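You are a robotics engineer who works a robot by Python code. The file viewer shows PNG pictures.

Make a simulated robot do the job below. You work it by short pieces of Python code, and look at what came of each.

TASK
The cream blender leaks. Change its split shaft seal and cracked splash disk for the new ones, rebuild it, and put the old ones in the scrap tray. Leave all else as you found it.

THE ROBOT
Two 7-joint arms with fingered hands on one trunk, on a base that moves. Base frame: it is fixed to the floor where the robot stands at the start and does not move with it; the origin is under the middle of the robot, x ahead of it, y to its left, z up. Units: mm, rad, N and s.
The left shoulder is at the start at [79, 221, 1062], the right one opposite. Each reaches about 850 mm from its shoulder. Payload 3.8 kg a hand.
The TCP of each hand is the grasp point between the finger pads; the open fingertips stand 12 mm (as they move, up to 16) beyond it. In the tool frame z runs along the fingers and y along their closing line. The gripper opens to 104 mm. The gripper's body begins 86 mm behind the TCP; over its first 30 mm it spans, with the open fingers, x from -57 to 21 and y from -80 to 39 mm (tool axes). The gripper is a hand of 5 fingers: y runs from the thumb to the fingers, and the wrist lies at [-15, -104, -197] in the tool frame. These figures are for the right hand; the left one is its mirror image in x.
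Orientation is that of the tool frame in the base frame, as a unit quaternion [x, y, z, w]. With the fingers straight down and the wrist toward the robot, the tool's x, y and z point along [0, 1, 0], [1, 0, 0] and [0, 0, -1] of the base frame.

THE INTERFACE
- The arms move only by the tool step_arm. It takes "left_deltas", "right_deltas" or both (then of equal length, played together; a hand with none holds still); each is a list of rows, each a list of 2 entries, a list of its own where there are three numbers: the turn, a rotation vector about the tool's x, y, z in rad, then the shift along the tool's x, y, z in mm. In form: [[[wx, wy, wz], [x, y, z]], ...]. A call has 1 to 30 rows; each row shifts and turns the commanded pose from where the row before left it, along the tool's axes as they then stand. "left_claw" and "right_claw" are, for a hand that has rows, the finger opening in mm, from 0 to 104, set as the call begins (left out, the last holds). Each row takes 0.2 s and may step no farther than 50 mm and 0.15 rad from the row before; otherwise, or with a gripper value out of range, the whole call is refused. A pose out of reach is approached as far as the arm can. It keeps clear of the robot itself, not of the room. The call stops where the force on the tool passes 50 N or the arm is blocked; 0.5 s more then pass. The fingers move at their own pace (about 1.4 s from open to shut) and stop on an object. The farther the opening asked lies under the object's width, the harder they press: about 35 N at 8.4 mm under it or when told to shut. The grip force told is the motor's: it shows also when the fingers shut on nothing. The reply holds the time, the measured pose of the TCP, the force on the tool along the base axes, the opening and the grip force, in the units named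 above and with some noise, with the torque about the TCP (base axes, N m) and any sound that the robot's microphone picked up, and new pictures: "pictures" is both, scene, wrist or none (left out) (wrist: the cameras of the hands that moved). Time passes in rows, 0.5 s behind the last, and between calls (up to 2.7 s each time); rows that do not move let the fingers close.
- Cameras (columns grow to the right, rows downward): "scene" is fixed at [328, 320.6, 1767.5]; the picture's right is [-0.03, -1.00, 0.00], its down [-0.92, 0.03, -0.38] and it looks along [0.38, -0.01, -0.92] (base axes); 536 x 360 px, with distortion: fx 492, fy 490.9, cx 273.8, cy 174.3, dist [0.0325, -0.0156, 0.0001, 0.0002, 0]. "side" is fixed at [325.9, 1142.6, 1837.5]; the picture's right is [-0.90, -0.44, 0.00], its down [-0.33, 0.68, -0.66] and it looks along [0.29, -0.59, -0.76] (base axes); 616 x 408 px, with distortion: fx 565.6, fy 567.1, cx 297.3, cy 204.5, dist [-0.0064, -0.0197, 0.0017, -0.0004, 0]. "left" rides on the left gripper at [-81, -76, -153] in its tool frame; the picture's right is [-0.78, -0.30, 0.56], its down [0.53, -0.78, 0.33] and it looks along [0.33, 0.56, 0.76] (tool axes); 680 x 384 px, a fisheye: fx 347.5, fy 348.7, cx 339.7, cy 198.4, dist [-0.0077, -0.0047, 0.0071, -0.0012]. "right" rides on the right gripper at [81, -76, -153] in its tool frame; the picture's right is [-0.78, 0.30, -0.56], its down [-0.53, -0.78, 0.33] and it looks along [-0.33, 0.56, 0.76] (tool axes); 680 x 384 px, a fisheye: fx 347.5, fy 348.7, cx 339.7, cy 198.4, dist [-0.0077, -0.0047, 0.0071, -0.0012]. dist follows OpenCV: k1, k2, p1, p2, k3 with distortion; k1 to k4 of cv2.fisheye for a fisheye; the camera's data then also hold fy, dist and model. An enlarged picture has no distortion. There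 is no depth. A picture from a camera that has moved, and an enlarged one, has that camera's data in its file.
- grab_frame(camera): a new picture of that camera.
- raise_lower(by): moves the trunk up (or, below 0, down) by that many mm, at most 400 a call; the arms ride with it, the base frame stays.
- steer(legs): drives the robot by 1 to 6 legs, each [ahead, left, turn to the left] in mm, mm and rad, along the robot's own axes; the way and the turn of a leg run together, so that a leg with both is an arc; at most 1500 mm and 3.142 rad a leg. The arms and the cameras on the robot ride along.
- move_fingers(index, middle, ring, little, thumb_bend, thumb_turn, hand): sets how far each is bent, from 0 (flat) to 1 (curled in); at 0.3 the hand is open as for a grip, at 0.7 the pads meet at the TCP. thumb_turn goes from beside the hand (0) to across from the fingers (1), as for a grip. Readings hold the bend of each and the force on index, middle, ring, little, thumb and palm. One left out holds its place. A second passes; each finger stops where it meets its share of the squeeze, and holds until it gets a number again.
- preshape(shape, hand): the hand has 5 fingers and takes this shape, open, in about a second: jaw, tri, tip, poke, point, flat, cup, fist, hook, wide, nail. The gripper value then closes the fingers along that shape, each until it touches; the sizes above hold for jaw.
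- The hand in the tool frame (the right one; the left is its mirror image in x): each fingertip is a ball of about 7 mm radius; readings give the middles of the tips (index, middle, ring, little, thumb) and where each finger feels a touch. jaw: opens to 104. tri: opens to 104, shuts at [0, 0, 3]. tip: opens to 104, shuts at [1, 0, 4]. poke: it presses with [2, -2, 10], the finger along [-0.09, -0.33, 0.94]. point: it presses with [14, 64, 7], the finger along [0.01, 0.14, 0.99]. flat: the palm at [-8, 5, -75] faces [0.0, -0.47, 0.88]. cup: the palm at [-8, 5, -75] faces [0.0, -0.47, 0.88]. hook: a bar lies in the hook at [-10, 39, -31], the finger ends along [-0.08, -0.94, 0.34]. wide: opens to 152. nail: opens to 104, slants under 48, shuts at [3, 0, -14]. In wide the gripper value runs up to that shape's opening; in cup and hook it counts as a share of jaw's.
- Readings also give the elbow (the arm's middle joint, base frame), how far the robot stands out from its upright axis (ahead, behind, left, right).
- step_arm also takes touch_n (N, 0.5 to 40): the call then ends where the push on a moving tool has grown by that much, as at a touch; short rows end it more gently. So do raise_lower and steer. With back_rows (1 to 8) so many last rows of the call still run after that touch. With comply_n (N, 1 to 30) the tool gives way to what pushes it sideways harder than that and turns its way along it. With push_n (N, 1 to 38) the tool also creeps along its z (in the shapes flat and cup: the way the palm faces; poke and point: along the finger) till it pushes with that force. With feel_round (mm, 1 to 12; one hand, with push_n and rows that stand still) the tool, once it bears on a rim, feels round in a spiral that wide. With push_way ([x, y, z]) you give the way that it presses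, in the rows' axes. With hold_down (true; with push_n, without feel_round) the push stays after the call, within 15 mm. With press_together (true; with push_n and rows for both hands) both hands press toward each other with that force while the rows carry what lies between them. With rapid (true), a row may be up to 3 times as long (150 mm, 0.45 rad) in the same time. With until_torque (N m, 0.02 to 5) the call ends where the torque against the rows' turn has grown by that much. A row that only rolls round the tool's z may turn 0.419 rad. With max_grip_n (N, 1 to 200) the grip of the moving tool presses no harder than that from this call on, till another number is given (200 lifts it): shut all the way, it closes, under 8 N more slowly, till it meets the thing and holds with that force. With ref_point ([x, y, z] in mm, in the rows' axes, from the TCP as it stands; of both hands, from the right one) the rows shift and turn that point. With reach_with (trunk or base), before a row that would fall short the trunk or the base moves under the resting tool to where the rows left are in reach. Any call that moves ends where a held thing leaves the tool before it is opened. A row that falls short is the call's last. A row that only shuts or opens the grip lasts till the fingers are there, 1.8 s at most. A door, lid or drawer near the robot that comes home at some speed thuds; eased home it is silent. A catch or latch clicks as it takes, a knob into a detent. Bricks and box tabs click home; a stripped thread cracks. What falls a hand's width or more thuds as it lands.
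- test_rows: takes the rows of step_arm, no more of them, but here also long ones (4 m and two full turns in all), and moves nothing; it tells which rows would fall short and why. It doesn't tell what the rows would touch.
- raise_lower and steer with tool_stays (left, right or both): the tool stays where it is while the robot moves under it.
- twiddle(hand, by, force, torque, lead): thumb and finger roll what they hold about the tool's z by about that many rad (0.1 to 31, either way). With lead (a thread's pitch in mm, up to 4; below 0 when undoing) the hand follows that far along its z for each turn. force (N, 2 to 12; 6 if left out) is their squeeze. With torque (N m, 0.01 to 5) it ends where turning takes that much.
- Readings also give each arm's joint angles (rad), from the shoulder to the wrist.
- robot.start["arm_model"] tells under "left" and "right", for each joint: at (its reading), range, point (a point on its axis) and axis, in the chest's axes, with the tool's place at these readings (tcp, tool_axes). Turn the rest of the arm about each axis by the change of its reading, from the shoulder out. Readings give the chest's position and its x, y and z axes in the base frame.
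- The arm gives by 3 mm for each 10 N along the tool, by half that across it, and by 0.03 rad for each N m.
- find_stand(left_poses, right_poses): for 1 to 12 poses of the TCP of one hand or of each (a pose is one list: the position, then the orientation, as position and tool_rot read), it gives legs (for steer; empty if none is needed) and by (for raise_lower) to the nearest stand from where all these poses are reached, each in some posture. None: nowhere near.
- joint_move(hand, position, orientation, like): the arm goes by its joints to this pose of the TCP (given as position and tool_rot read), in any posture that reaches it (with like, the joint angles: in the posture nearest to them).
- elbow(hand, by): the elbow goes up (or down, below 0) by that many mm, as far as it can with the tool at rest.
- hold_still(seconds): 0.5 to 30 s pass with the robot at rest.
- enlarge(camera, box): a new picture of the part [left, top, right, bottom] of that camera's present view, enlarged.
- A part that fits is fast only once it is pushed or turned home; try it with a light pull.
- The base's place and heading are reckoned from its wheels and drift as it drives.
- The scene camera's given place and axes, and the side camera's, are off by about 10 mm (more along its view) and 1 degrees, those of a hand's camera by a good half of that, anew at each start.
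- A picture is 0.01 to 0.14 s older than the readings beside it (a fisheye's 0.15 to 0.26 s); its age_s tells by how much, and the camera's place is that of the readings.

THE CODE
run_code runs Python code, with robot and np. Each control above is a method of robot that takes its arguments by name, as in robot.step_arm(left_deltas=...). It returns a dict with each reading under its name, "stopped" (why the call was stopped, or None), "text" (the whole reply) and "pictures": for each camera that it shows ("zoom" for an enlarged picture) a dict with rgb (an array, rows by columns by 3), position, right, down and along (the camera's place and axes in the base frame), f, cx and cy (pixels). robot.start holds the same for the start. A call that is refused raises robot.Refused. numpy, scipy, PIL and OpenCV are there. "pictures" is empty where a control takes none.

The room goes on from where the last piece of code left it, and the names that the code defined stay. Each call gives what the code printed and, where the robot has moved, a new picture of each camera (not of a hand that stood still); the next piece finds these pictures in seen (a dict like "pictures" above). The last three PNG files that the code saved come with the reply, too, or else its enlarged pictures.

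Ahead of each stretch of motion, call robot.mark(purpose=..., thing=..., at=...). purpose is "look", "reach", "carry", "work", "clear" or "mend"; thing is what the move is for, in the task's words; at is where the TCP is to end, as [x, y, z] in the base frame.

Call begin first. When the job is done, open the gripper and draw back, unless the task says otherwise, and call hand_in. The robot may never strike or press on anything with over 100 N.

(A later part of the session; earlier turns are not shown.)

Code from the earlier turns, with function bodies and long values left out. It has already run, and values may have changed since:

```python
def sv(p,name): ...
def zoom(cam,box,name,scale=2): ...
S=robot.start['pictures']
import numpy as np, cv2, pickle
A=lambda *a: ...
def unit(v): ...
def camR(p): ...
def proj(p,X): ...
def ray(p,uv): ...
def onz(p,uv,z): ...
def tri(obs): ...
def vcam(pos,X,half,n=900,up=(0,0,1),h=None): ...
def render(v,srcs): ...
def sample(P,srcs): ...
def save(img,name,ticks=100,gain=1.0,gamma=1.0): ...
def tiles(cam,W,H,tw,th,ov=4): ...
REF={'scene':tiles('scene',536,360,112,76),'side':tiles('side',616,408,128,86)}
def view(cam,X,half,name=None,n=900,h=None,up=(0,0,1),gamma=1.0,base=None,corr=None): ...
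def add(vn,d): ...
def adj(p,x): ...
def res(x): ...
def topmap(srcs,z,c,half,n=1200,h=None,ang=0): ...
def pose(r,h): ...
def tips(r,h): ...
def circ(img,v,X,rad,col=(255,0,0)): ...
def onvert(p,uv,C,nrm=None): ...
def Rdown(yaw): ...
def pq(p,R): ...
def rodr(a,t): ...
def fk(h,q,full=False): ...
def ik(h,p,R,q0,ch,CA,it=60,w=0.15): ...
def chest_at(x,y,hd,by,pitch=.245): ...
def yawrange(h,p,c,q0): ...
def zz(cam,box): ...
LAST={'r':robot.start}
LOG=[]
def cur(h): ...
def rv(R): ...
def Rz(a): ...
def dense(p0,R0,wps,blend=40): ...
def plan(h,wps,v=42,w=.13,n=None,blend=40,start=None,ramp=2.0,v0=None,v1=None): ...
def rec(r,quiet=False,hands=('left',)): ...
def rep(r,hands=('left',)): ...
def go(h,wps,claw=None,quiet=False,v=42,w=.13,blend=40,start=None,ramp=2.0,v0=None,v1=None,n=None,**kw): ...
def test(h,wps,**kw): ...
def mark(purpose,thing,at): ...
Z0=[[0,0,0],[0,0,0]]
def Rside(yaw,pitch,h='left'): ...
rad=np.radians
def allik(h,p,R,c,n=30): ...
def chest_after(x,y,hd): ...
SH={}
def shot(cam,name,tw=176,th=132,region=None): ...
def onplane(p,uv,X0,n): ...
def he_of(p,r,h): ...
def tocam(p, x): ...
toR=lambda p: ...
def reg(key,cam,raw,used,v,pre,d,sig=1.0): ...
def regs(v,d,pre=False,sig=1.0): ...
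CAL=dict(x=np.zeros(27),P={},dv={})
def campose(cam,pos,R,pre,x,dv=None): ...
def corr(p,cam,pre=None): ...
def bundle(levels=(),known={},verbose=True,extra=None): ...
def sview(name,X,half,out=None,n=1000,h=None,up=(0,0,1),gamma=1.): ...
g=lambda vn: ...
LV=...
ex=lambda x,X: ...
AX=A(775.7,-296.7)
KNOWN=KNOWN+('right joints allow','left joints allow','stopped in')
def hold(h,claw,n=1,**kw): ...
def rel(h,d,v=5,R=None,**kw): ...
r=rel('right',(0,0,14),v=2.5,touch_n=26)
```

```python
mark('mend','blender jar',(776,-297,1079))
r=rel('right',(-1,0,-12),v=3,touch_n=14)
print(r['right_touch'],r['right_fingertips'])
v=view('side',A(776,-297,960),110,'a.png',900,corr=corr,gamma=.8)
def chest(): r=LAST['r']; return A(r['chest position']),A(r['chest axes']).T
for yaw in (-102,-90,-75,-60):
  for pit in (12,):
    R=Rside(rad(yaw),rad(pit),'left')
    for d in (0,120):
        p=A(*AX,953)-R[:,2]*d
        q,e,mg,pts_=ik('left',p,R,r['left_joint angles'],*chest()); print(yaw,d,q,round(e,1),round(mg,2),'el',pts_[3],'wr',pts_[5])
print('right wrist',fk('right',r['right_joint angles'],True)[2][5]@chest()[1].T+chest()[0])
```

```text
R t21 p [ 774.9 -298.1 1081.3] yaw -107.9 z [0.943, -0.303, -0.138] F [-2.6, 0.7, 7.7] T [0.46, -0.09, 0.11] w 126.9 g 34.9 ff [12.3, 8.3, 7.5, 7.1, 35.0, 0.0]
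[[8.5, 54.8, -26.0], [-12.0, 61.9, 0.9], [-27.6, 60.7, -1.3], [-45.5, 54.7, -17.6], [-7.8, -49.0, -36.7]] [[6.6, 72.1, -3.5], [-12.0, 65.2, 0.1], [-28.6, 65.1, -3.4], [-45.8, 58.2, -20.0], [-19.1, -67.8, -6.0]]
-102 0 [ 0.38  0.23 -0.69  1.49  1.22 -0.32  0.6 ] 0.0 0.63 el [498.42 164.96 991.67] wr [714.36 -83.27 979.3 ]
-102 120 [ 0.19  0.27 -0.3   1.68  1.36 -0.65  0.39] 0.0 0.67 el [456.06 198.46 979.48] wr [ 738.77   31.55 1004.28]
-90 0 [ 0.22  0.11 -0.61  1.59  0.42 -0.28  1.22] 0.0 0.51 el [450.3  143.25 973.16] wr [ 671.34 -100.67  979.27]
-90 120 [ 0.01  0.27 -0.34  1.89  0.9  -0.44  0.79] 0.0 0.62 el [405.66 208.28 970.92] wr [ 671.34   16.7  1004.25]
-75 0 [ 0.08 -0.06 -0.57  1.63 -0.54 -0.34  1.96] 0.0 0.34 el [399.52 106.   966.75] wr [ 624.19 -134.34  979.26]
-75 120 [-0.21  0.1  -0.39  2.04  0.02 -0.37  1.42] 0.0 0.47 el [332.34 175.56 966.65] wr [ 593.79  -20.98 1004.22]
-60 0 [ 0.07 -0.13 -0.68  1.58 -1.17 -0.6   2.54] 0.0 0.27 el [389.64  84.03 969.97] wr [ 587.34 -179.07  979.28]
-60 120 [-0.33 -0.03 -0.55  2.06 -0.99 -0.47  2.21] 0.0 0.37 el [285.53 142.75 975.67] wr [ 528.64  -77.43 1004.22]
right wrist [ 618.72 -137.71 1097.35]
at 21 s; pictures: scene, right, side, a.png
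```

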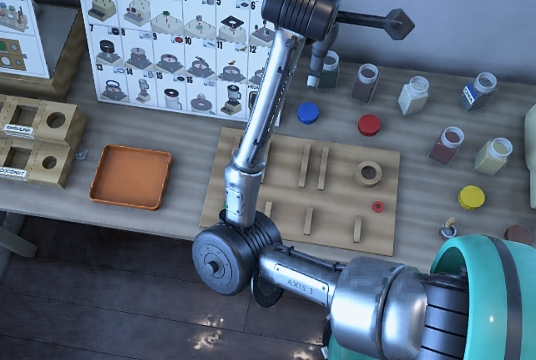

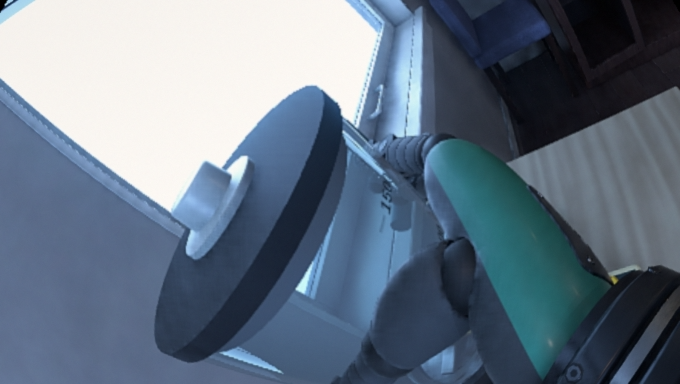

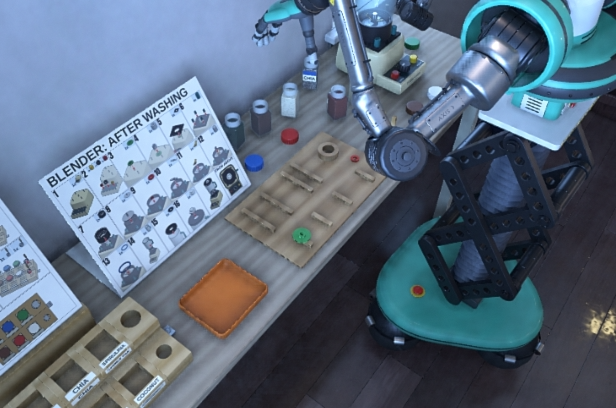

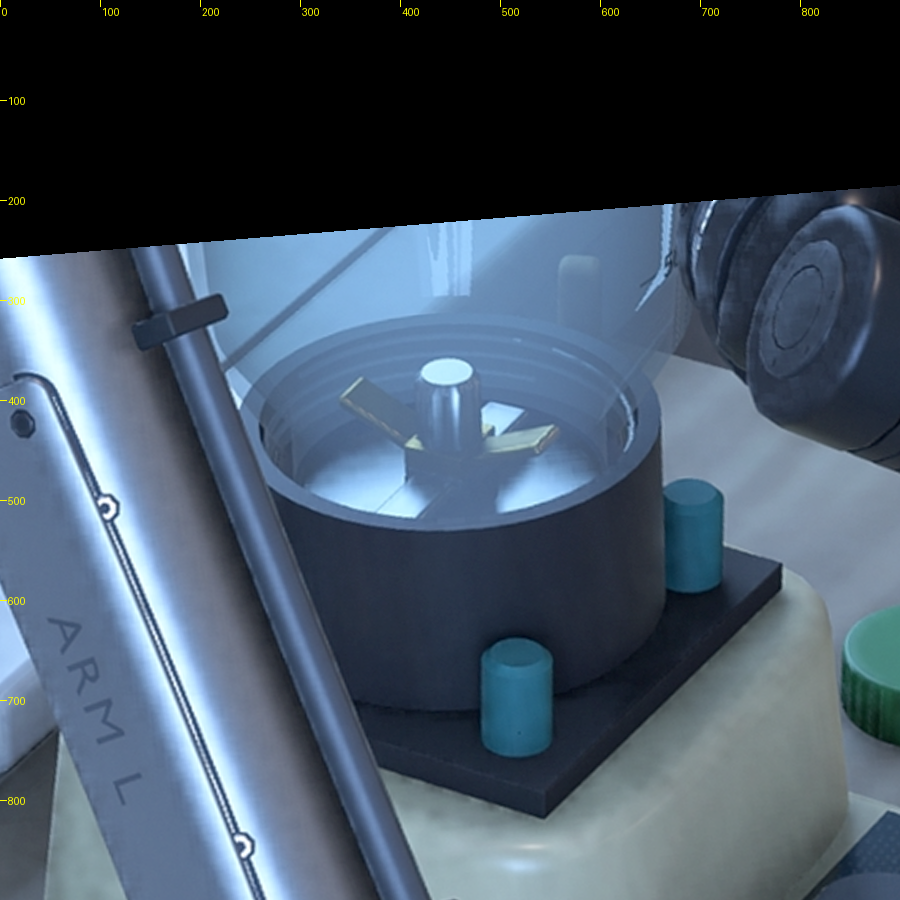

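```python
def Rtilt(psi,tau):
    f=A(np.cos(psi),np.sin(psi),0); u=A(0,0,1)
    z=-u*np.cos(tau)+f*np.sin(tau); y=f*np.cos(tau)+u*np.sin(tau); return np.array([np.cross(y,z),y,z]).T
RP=Rtilt(rad(-100),rad(27)); tipP=A(776,-296.7+55.5,971); fdir=RP@A(-.01,.14,.99)
tcpP=tipP-RP@A(-14,63,0); pre=tcpP-fdir*30+A(0,12,0)
print(tcpP,pre,fdir)
q,e,mg,pts_=ik('left',tcpP,RP,LAST['r']['left_joint angles'],*chest()); print(q,e,mg,pts_[3],pts_[5])
test('left',[(pre+A(0,90,40),RP),(pre,RP),(tcpP,RP)])
```

```text
[ 799.53 -188.35  942.4 ] [ 802.82 -159.44  966.95] [-0.11 -0.56 -0.82]
[ 0.7   0.33 -0.58  1.28  1.6  -1.21 -1.21] 1.1374948734496175e-13 0.7319521191985815 [ 577.46  178.06 1048.53] [ 845.98  -11.17 1070.74]
18 every row is in reach
left fingertips at the last pose, as now bent (base frame): [[786.0, -239.0, 967.0], [803.0, -244.0, 966.0], [819.0, -246.0, 970.0], [836.0, -237.0, 986.0], [810.0, -137.0, 914.0]]
at 21 s; pictures: scene, side
```

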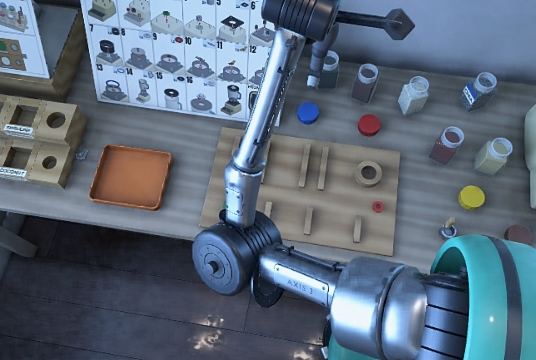

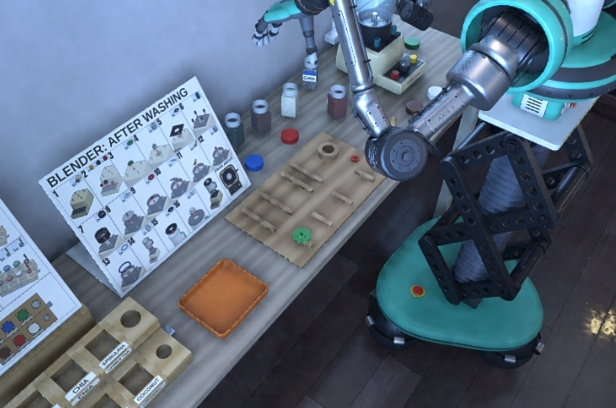

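```python
mark('reach','blender collar',tcpP)
r=rec(robot.preshape(shape='point',hand='left')); print(r['left_fingertips'])
r=go('left',[(pre+A(0,90,40),RP),(pre,RP)],v=45)
print(r['left_joint angles'],tips(r,'left'))
shot('left','l4',region=(300,40,680,300))
u6=sview('l4',A(776,-285,950),110,'a.png',1100,gamma=.8)
```

```text
L t23 p [ 772.2  252.6 1187.4] yaw -13.8 z [-0.002, -0.001, -1.0] F [-0.3, 0.0, 0.2] T [0.04, 0.01, -0.01] w 0.0 g 0.1 ff [0.0, 0.0, 0.0, 0.0, 0.1, 0.1]
[[-14.0, 65.3, -0.6], [9.6, -7.7, -55.2], [24.8, -9.7, -57.5], [36.4, -11.9, -59.4], [-17.8, 34.0, -26.8]]
L t28 p [ 802.6 -159.4  967.4] yaw -99.8 z [-0.081, -0.442, -0.893] F [-0.1, 0.0, -0.1] T [0.02, -0.01, 0.0] w 0.0 g 0.0 ff [0.0, 0.0, 0.0, 0.0, 0.0, 0.0]
[0.641, 0.298, -0.387, 1.363, 1.489, -1.365, -1.161] [[ 778.91 -211.69  996.01]
 [ 818.47 -130.27 1015.35]
 [ 833.68 -127.57 1019.57]
 [ 845.68 -128.13 1022.33]
 [ 783.07 -170.3  1004.58]]
at 28 s; pictures: scene, left, side, a.png
```

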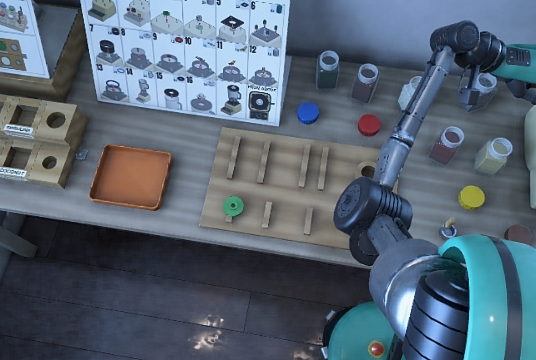

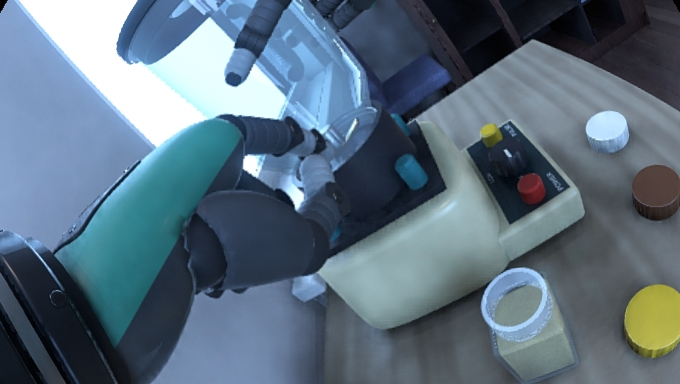

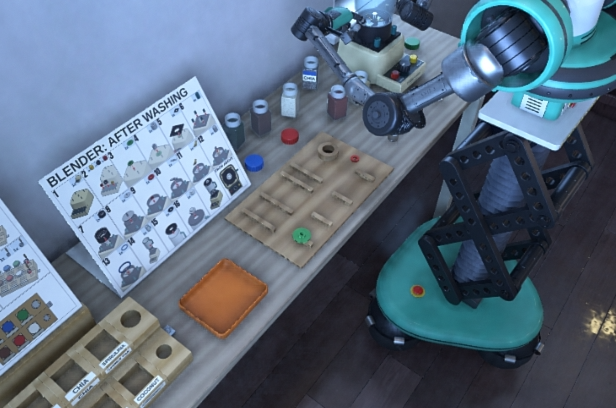

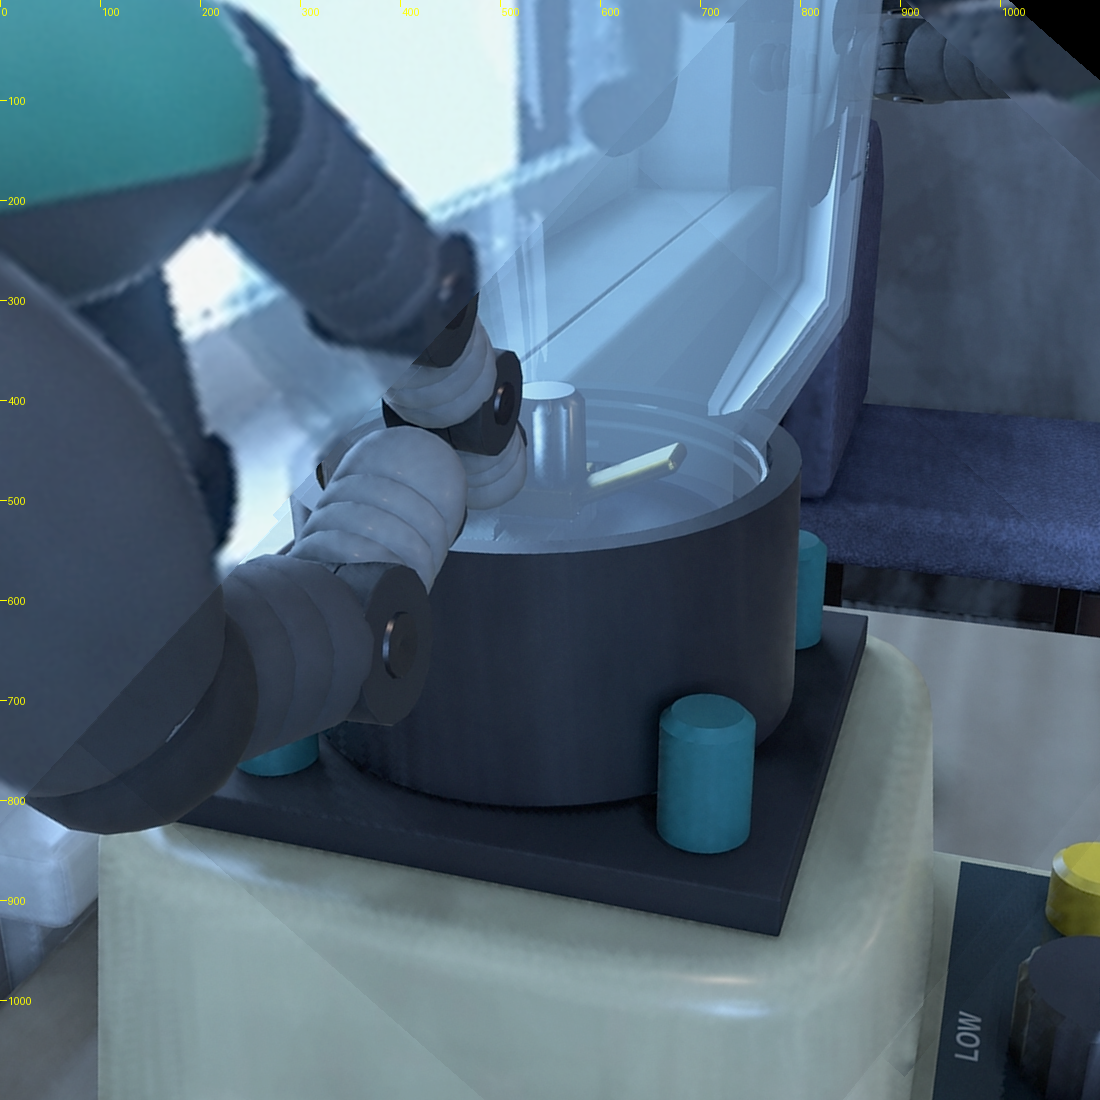

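```python
regs(u6,dict(postNL=(707,709),plNL=(779,909),plNR=(868,616)),sig=2)
P=bundle(LV,extra=ex)
for k in ['nut','postNL','postNR','plNL']: print(k,P[k],CAL['sd'][k])
def drawc(img,v,c,R,col=(255,0,0),n=(0,0,1),th=1):
    n=unit(n); a=unit(np.cross(n,A(1,.1,0))); b=np.cross(n,a); t=np.linspace(0,2*np.pi,120)
    q=proj(v,A(c)+R*(np.outer(np.cos(t),a)+np.outer(np.sin(t),b)))
    cv2.polylines(img,[np.round(q*16).astype(np.int32)],True,col,th,cv2.LINE_AA,4)
u=sview('l4',A(776,-280,960),70,None,1100); im=(255*(u['rgb']/255.)**.8).astype(np.uint8)
for X in tips(SH['l4']['r'],'left')[[0,4]]: circ(im,u,X,7)
drawc(im,u,(*P['nut'][:2],964),51.5,(0,255,0)); drawc(im,u,(*P['nut'][:2],914),51.5,(0,255,0))
save(im,'a.png')
```

```text
scene rms 1.0 worst S4a 2.1 
side rms 1.1 worst L2b 2.6 
l0 rms 0.9 worst S4a 2.4 [-0.1  0.1  0.1 -0.2 -0.   0.2]
r0 rms 0.6 worst S4a 0.9 [ 0.3 -0.3 -0.8  0.4 -0.1 -0.1]
r2 rms 0.8 worst plNL 1.5 [ 0.5  0.2 -0.2 -0.1  0.  -0. ]
l3 rms 0.8 worst S2a 1.6 [ 0.1  0.1 -0.2  0.   0.1 -0.2]
r3 rms 0.3 worst cap 0.5 [-0.1  0.1  0.2  0.   0.1  0.1]
r1 rms 0.7 worst redcap 1.3 [-0.3  0.4  0.8 -0.2  0.1 -0. ]
l4 rms 1.2 worst plNL 1.6 [ 0.  -0.   0.2 -0.  -0.1  0. ]
left [-0.48  0.07  0.17] [1.44 4.79 5.9 ] sd [0.13 0.12 0.09] [1.07 0.91 1.1 ]
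right [-0.94  0.7   0.08] [ 2.07 -3.54  3.77] sd [0.09 0.09 0.1 ] [0.94 0.86 1.19]
scene [ 0.11 -0.66  0.67] [ -7.58 -10.67  -6.16] sd [0.18 0.17 0.11] [3.19 3.38 1.95]
side [ 0.39  0.32 -0.35] [-3.23 -1.24 -3.28] sd [0.09 0.11 0.1 ] [3.02 2.85 3.55]
odo [-5.92 -0.44] 0.072471183615162 [1.48 1.  ]
nut [ 776.96 -298.69  978.67] [1.11 1.26 1.16]
postNL [ 743.53 -246.54  937.55] [0.92 1.2  1.2 ]
postNR [ 723.56 -330.31  937.57] [1.07 1.48 1.22]
plNL [ 730.4  -225.73  912.04] [0.87 1.16 1.28]
at 28 s; pictures: a.png
```

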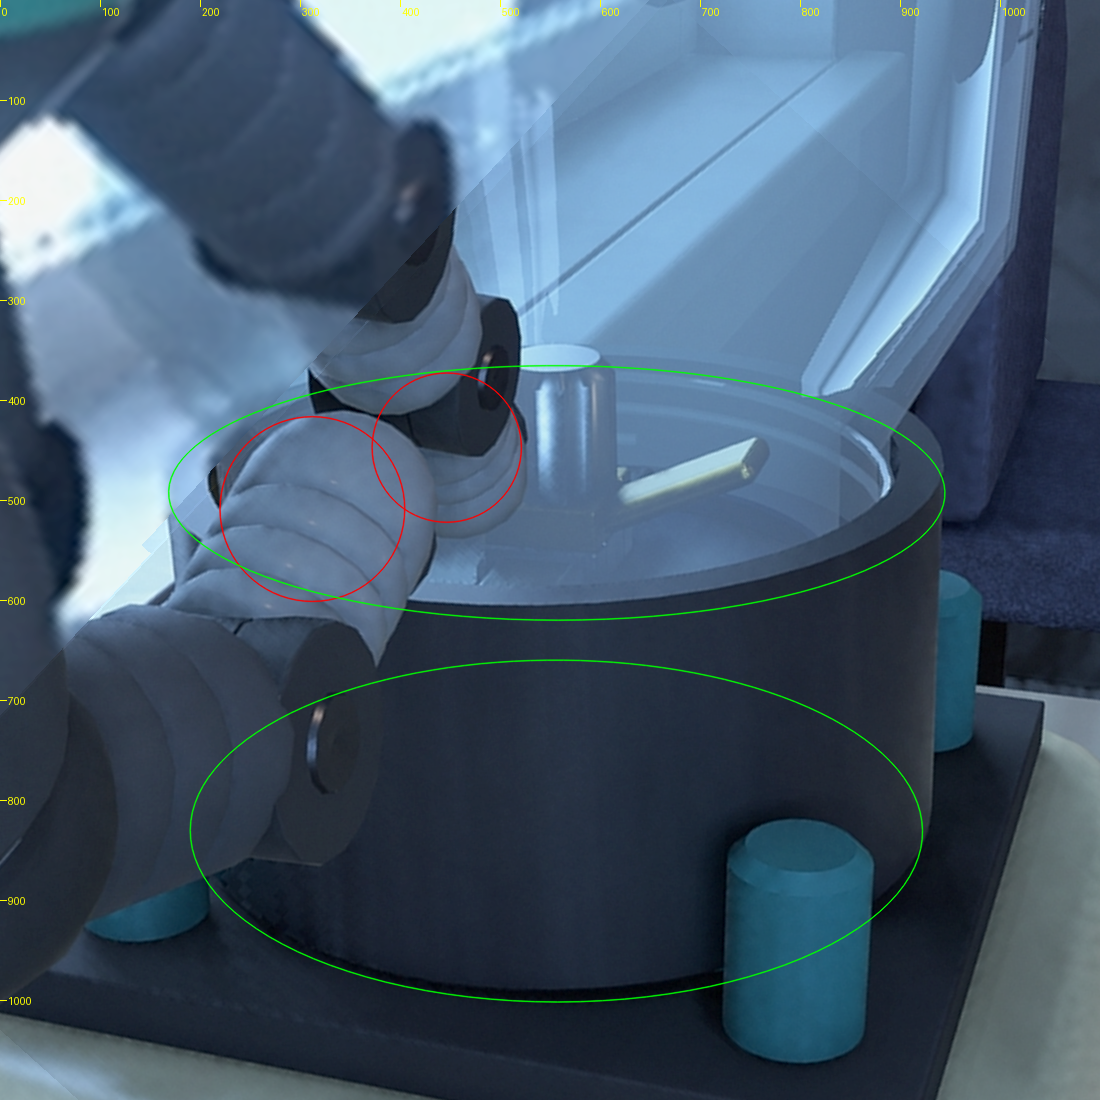

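```python
AX=A(777,-298.5); tipoff=A(-14,65,-.6)
tcp=lambda tip: A(tip)-RP@tipoff
r=go('left',[(tcp((777,-237,980)),RP)],v=20)
r=go('left',[(tcp((777,-246,968)),RP)],v=2,ramp=.5,touch_n=3)
print(tips(r,'left')[0],r.get('left_touch')); rep(r,('right',))
if r.get('left_touch') and r['left_touch'][0]: p,R=cur('left'); print('contact',p+R@A(r['left_touch'][0]),'normal',unit(p+R@A(r['left_touch'][0])-tips(r,'left')[0]))
v=view('left',A(776,-260,965),45,'a.png',900,corr=corr,gamma=.8)
```

```text
L t28 p [ 800.7 -181.8  950.5] yaw -100.0 z [-0.081, -0.451, -0.889] F [-0.8, 0.2, 0.5] T [0.03, -0.05, 0.01] w 0.0 g 0.0 ff [0.0, 0.1, 0.0, 0.0, 0.0, 0.1]
L t31 p [ 801.  -192.2  939.1] yaw -100.2 z [-0.077, -0.453, -0.888] F [0.2, 0.7, 1.0] T [-0.11, 0.07, 0.02] w 95.9 g 0.0 ff [2.1, 0.0, 0.0, 0.0, 0.1, 0.1]
   stopped: stopped in row 9 (left hand): the force on the tool changed by as much as was asked; the commanded pose now lies on the row's line, as far along as the tool got []
[ 777.98 -244.38  967.97] [[-15.4, 67.8, 4.8], None, None, None, None]
R t31 p [ 774.2 -300.4 1084. ] yaw -108.1 z [0.943, -0.303, -0.139] F [-1.7, 0.5, 0.8] T [0.29, -0.15, 0.03] w 126.8 g 35.3 ff [10.8, 8.4, 7.5, 8.0, 35.3, 0.1]
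   stopped: stopped in row 9 (left hand): the force on the tool changed by as much as was asked; the commanded pose now lies on the row's line, as far along as the tool got []
contact [ 774.79 -250.92  965.96] normal [-0.42 -0.87 -0.27]
at 31 s; pictures: scene, left, side, a.png
```

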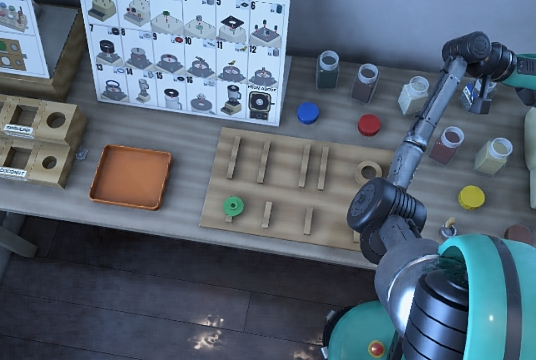

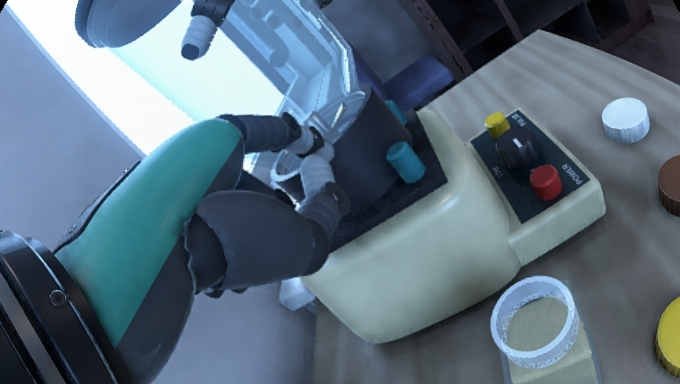

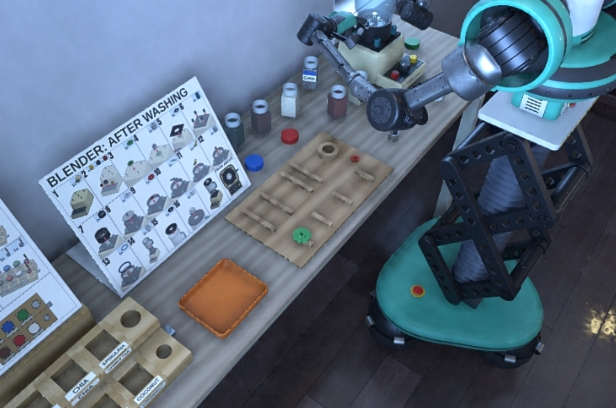

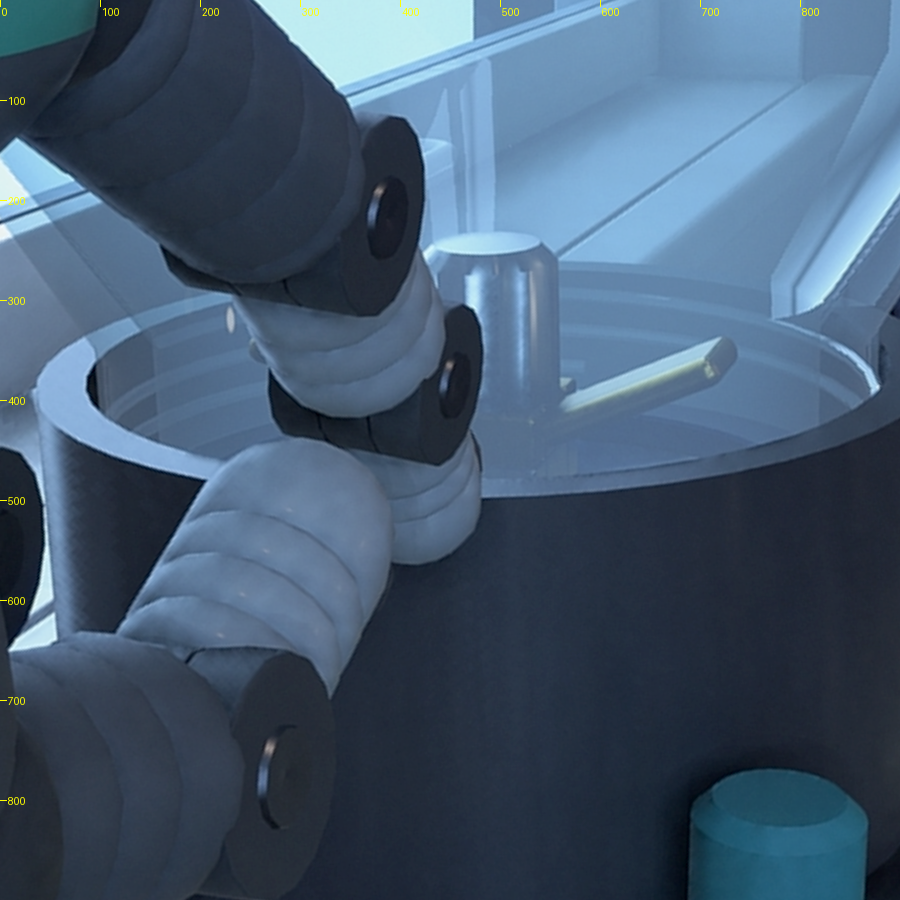

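```python
def touchinfo(r,h):
    p,R=pose(r,h); T=tips(r,h)
    for i,t in enumerate(r.get(h+'_touch') or []):
        if t: X=p+R@A(t); print('   finger',i,'tip',T[i],'contact',X,'dir',unit(X-T[i]))
p,R=cur('left')
r=go('left',[(p+A(0,-.5,7),None,2),(p+A(0,-6,6.5),None)],v=2,ramp=.5,touch_n=2.5)
print(tips(r,'left')[0]); touchinfo(r,'left'); rep(r,('right',))
v=view('left',A(776,-260,965),45,'a.png',900,corr=corr,gamma=.8)
```

```text
L t33 p [ 802.1 -195.3  943. ] yaw -100.2 z [-0.075, -0.448, -0.891] F [-0.4, 0.9, -1.6] T [0.05, -0.04, -0.07] w 95.9 g 0.1 ff [1.9, 0.0, 0.1, 0.0, 0.0, 0.0]
   stopped: stopped in row 7 (left hand): the force on the tool changed by as much as was asked; the commanded pose now lies on the row's line, as far along as the tool got []
[ 779.05 -246.98  970.62]
   finger 0 tip [ 779.05 -246.98  970.62] contact [ 781.42 -251.76  976.31] dir [ 0.3  -0.61  0.73]
R t33 p [ 774.3 -300.6 1084.1] yaw -108.1 z [0.943, -0.304, -0.134] F [-0.8, -0.7, 0.8] T [0.23, -0.06, -0.09] w 126.8 g 34.9 ff [10.6, 8.7, 8.1, 8.6, 34.4, 0.0]
   stopped: stopped in row 7 (left hand): the force on the tool changed by as much as was asked; the commanded pose now lies on the row's line, as far along as the tool got []
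at 33 s; pictures: scene, left, side, a.png
```

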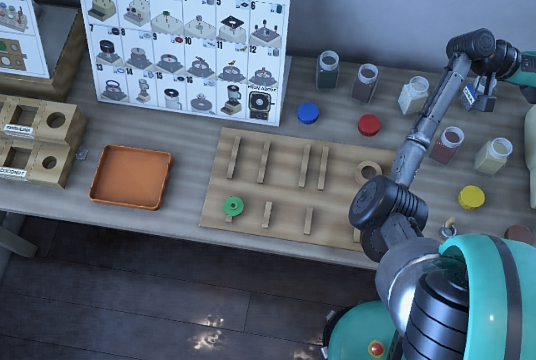

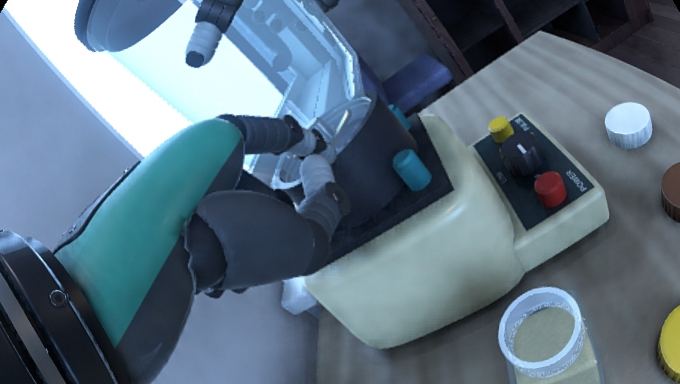

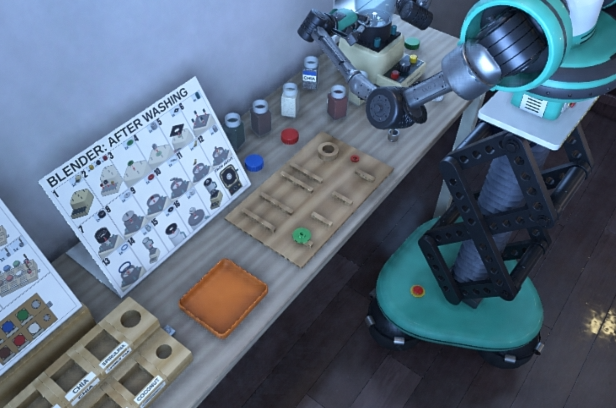

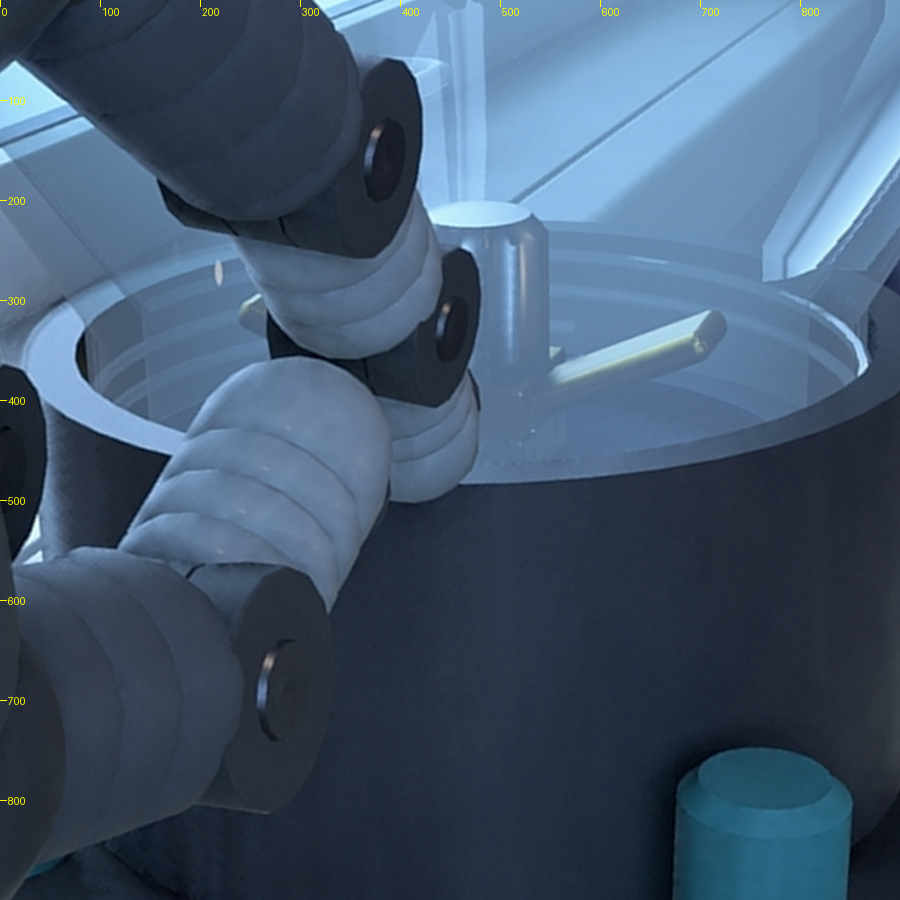

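```python
def way(h,d): return [float(x) for x in cur(h)[1].T@unit(d)]
mark('work','blender collar',cur('left')[0])
r=rec(robot.step_arm(left_deltas=[Z0]*6,push_n=16,push_way=way('left',(0,-.25,-1))),hands=('left','right'))
print(tips(r,'left')[0]); touchinfo(r,'left')
v=view('left',A(776,-260,965),45,'a.png',900,corr=corr,gamma=.8)
```

```text
L t35 p [ 802.8 -195.4  937.8] yaw -100.6 z [-0.083, -0.477, -0.875] F [0.3, 12.3, 12.3] T [-0.95, 0.3, -0.28] w 0.1 g 0.1 ff [19.0, 0.0, 0.0, 0.0, 0.1, 0.0]
R t35 p [ 772.9 -298.3 1083.5] yaw -108.1 z [0.944, -0.303, -0.132] F [-2.2, -3.5, -1.2] T [0.21, -0.22, 0.02] w 126.8 g 35.9 ff [11.5, 9.0, 8.3, 8.1, 33.7, 0.0]
[ 778.95 -248.08  969.9 ]
   finger 0 tip [ 778.95 -248.08  969.9 ] contact [ 778.66 -251.95  966.44] dir [-0.06 -0.74 -0.67]
at 35 s; pictures: scene, left, side, a.png
```

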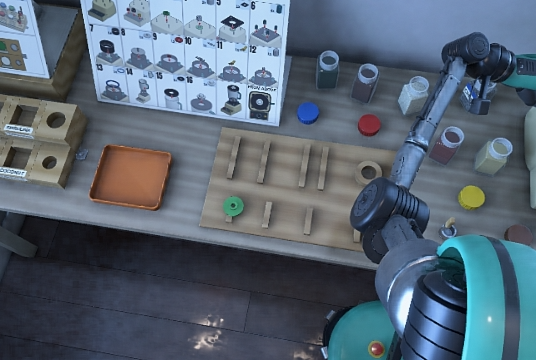

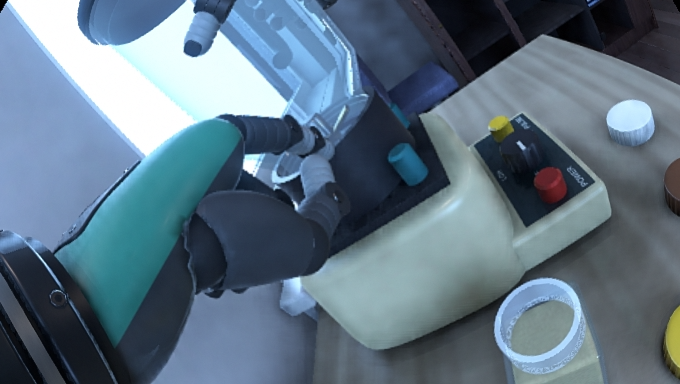

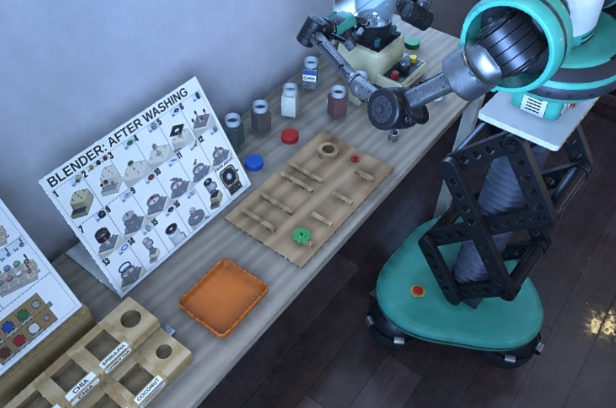

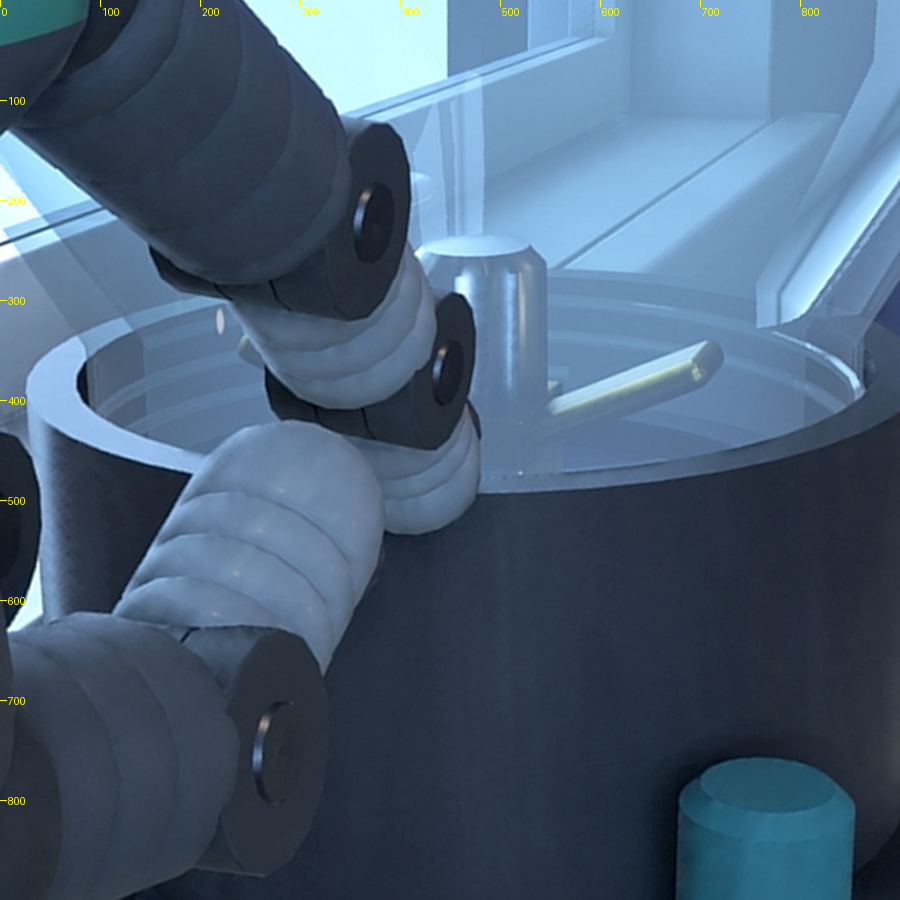

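```python
mark('work','blender jar',cur('right')[0]+A(0,0,16))
r=rel('right',(0,0,16),v=2.5,touch_n=25); rep(r)
print(tips(r,'left')[0]); touchinfo(r,'left'); print(r['right_fingertips'])
v=view('left',A(776,-280,965),70,'a.png',900,corr=corr,gamma=.8)
```

```text
R t37 p [ 778.4 -299.6 1086.8] yaw -108.3 z [0.944, -0.305, -0.125] F [1.2, 1.1, -8.9] T [0.2, -0.23, -0.08] w 126.4 g 36.8 ff [10.0, 8.8, 8.4, 9.0, 37.4, 0.0]
   stopped: stopped in row 7 (right hand): the force on the tool changed by as much as was asked; the commanded pose now lies on the row's line, as far along as the tool got []
L t37 p [ 802.6 -197.1  940.6] yaw -101.1 z [-0.095, -0.497, -0.863] F [-0.6, 1.9, 4.3] T [-0.23, 0.04, -0.1] w 96.1 g 0.0 ff [4.3, 0.0, 0.0, 0.0, 0.0, 0.0]
   stopped: stopped in row 7 (right hand): the force on the tool changed by as much as was asked; the commanded pose now lies on the row's line, as far along as the tool got []
[ 780.93 -246.81  970.09]
   finger 0 tip [ 780.93 -246.81  970.09] contact [ 781.16 -248.3   965.71] dir [ 0.05 -0.32 -0.95]
[[4.9, 71.1, -3.0], [-13.0, 66.0, -0.5], [-30.3, 66.5, -3.3], [-46.4, 60.1, -20.9], [-25.1, -66.9, -8.1]]
at 37 s; pictures: scene, right, left, side, a.png
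```

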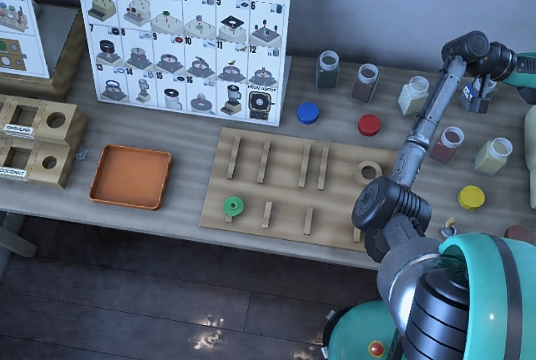

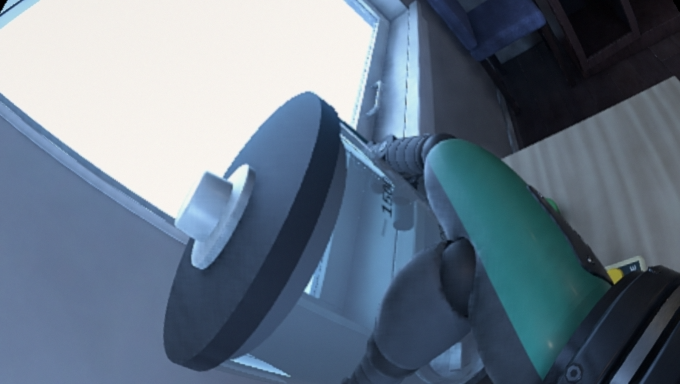

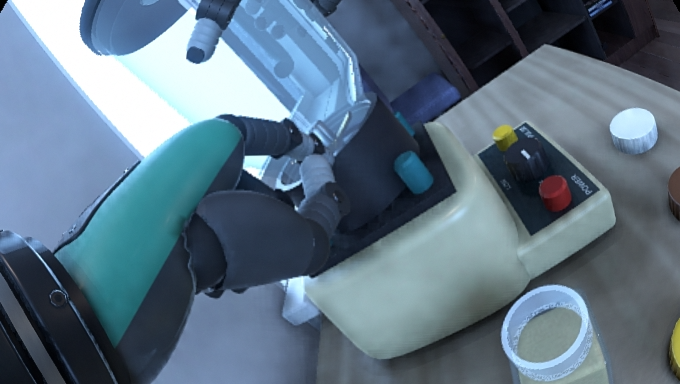

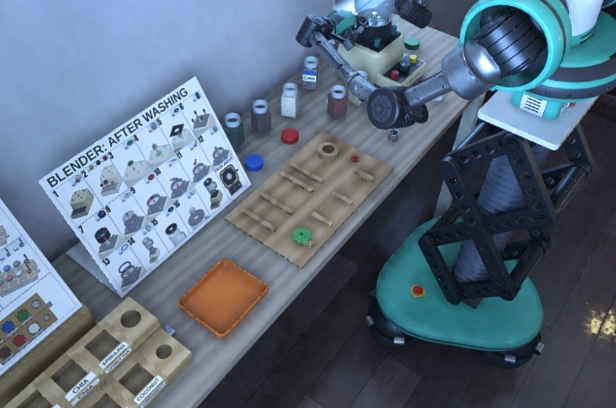

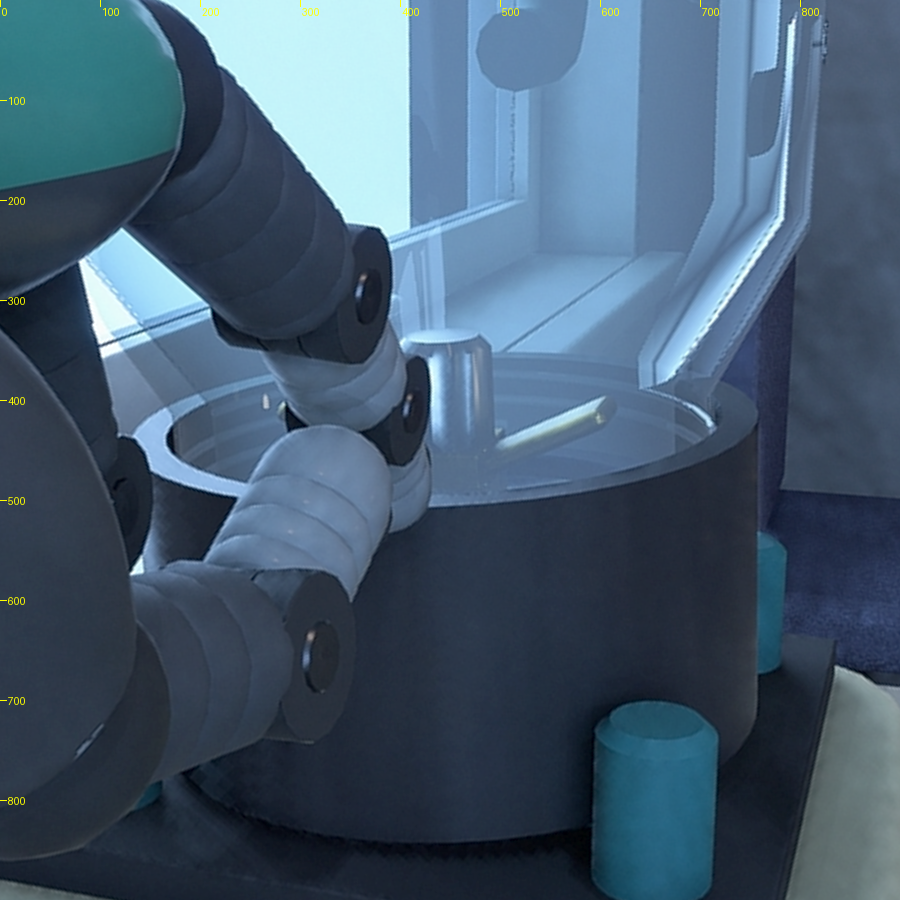

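```python
srcS=[corr(p,'side') for p in REF['side']]; srcC=[corr(p,'scene') for p in REF['scene']]
v=vcam(srcS[0]['position'],srcS[0]['position']+ray(corr(S['side'],'side'),(30,300))*1000,140,1000); save(render(v,srcS),'a.png',gamma=.8)
for nm,uv in (('b',(150,45)),):
    B=corr(SH['l1']['base'],'left',True)
print(r['text'])
```

```text
time_s: 37.2
left_position: [802.6, -197.1, 940.6]
left_tool_rot: [0.961, -0.093, -0.024, 0.261]
left_wrist_force: [-0.6, 1.9, 4.3]
left_torque: [-0.23, 0.04, -0.1]
left_gripper_width: 96.1
left_gripper_force: 0.0
left_shape: point
left_bend: [0.31, 1.0, 1.0, 1.0, 0.98, 0.87]
left_finger forces: [4.3, 0.0, 0.0, 0.0, 0.0, 0.0]
left_fingertips: [[-11.7, 60.6, 1.3], [10.4, -6.5, -57.0], [24.9, -9.3, -63.2], [36.8, -9.4, -66.4], [-17.5, 29.3, -26.8]]
left_touch: [[-11.2, 59.6, 5.8], -, -, -, -]
left_joint angles: [0.654, 0.201, -0.405, 1.218, 1.499, -1.311, -1.285]
left_elbow: [568.3, 146.9, 1034.6]
right_position: [778.4, -299.6, 1086.8]
right_tool_rot: [0.738, -0.135, 0.656, 0.087]
right_wrist_force: [1.2, 1.1, -8.9]
right_torque: [0.2, -0.23, -0.08]
right_gripper_width: 126.4
right_gripper_force: 36.8
right_shape: fingers
right_bend: [0.22, 0.26, 0.26, 0.27, 0.0, 1.0]
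right_finger forces: [10.0, 8.8, 8.4, 9.0, 37.4, 0.0]
right_fingertips: [[4.9, 71.1, -3.0], [-13.0, 66.0, -0.5], [-30.3, 66.5, -3.3], [-46.4, 60.1, -20.9], [-25.1, -66.9, -8.1]]
right_touch: [[7.1, 55.1, -24.8], [-12.7, 62.5, -0.1], [-28.5, 61.7, -1.3], [-46.4, 56.3, -18.9], [-22.5, -61.1, -11.4]]
right_joint angles: [2.021, 0.028, -2.417, 1.887, 0.908, -1.885, -2.147]
right_elbow: [538.8, -336.6, 1352.1]
right joints allow a turn about the tool's z of: [6.283, -0.349]
trunk travel left (down, up): [-328.0, 128.0]
robot x, y, heading: [294.9, -58.7, -0.24]
stands out: [584.0, 351.0, 337.0, 325.0]
chest position: [282.4, -58.8, 1257.1]
chest axes: [[0.9693, -0.2417, -0.0455], [0.2419, 0.9703, -0.0005], [0.0442, -0.0105, 0.999]]
stopped in row 7 (right hand): the force on the tool changed by as much as was asked; the commanded pose now lies on the row's line, as far along as the tool got
at 37 s; pictures: a.png
```

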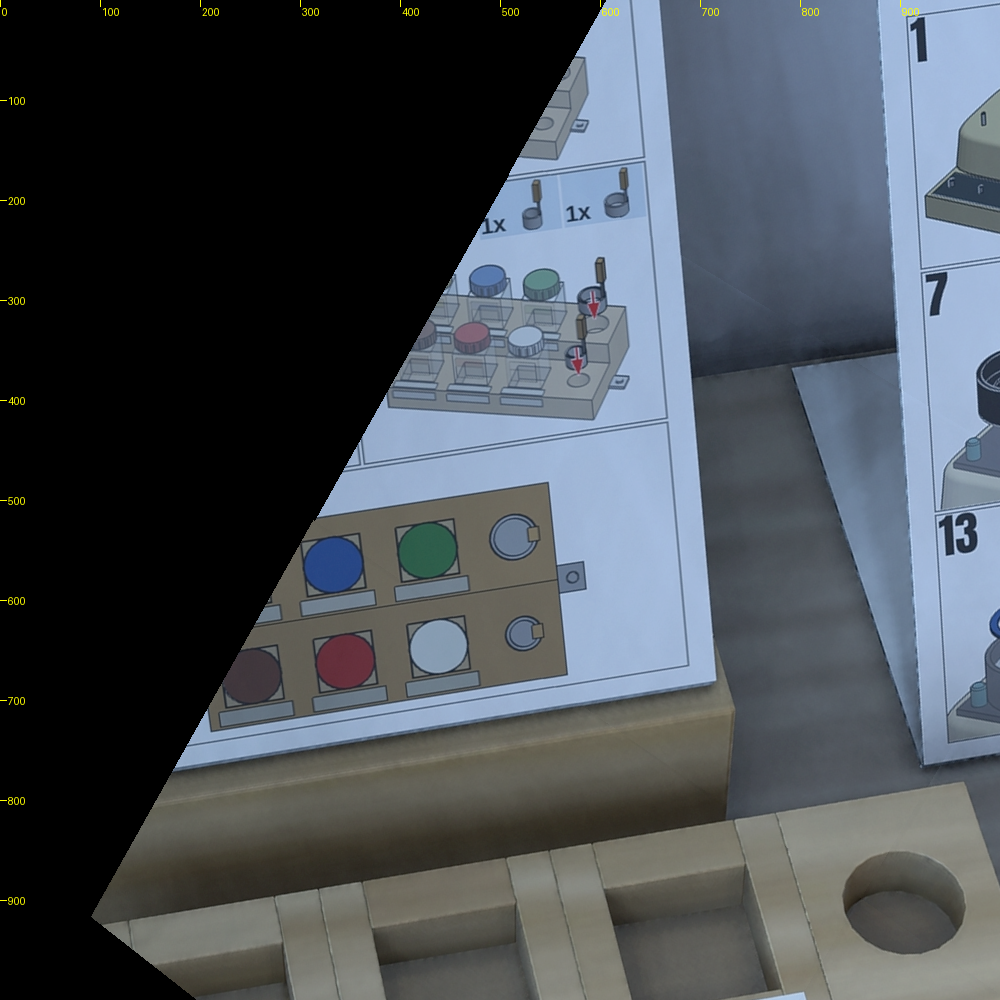

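```python
shot('left','l5',tw=100,th=80,region=(300,60,440,200))
a=sview('l4',A(745,-292,968),32,None,700); b=sview('l5',A(745,-292,969),32,None,700)
save(np.hstack([a['rgb'],b['rgb']]),'a.png',gamma=.8)
v=view('side',A(776,-297,960),110,'b.png',900,corr=corr,gamma=.8)
```

```text
at 37 s; pictures: a.png, b.png
```

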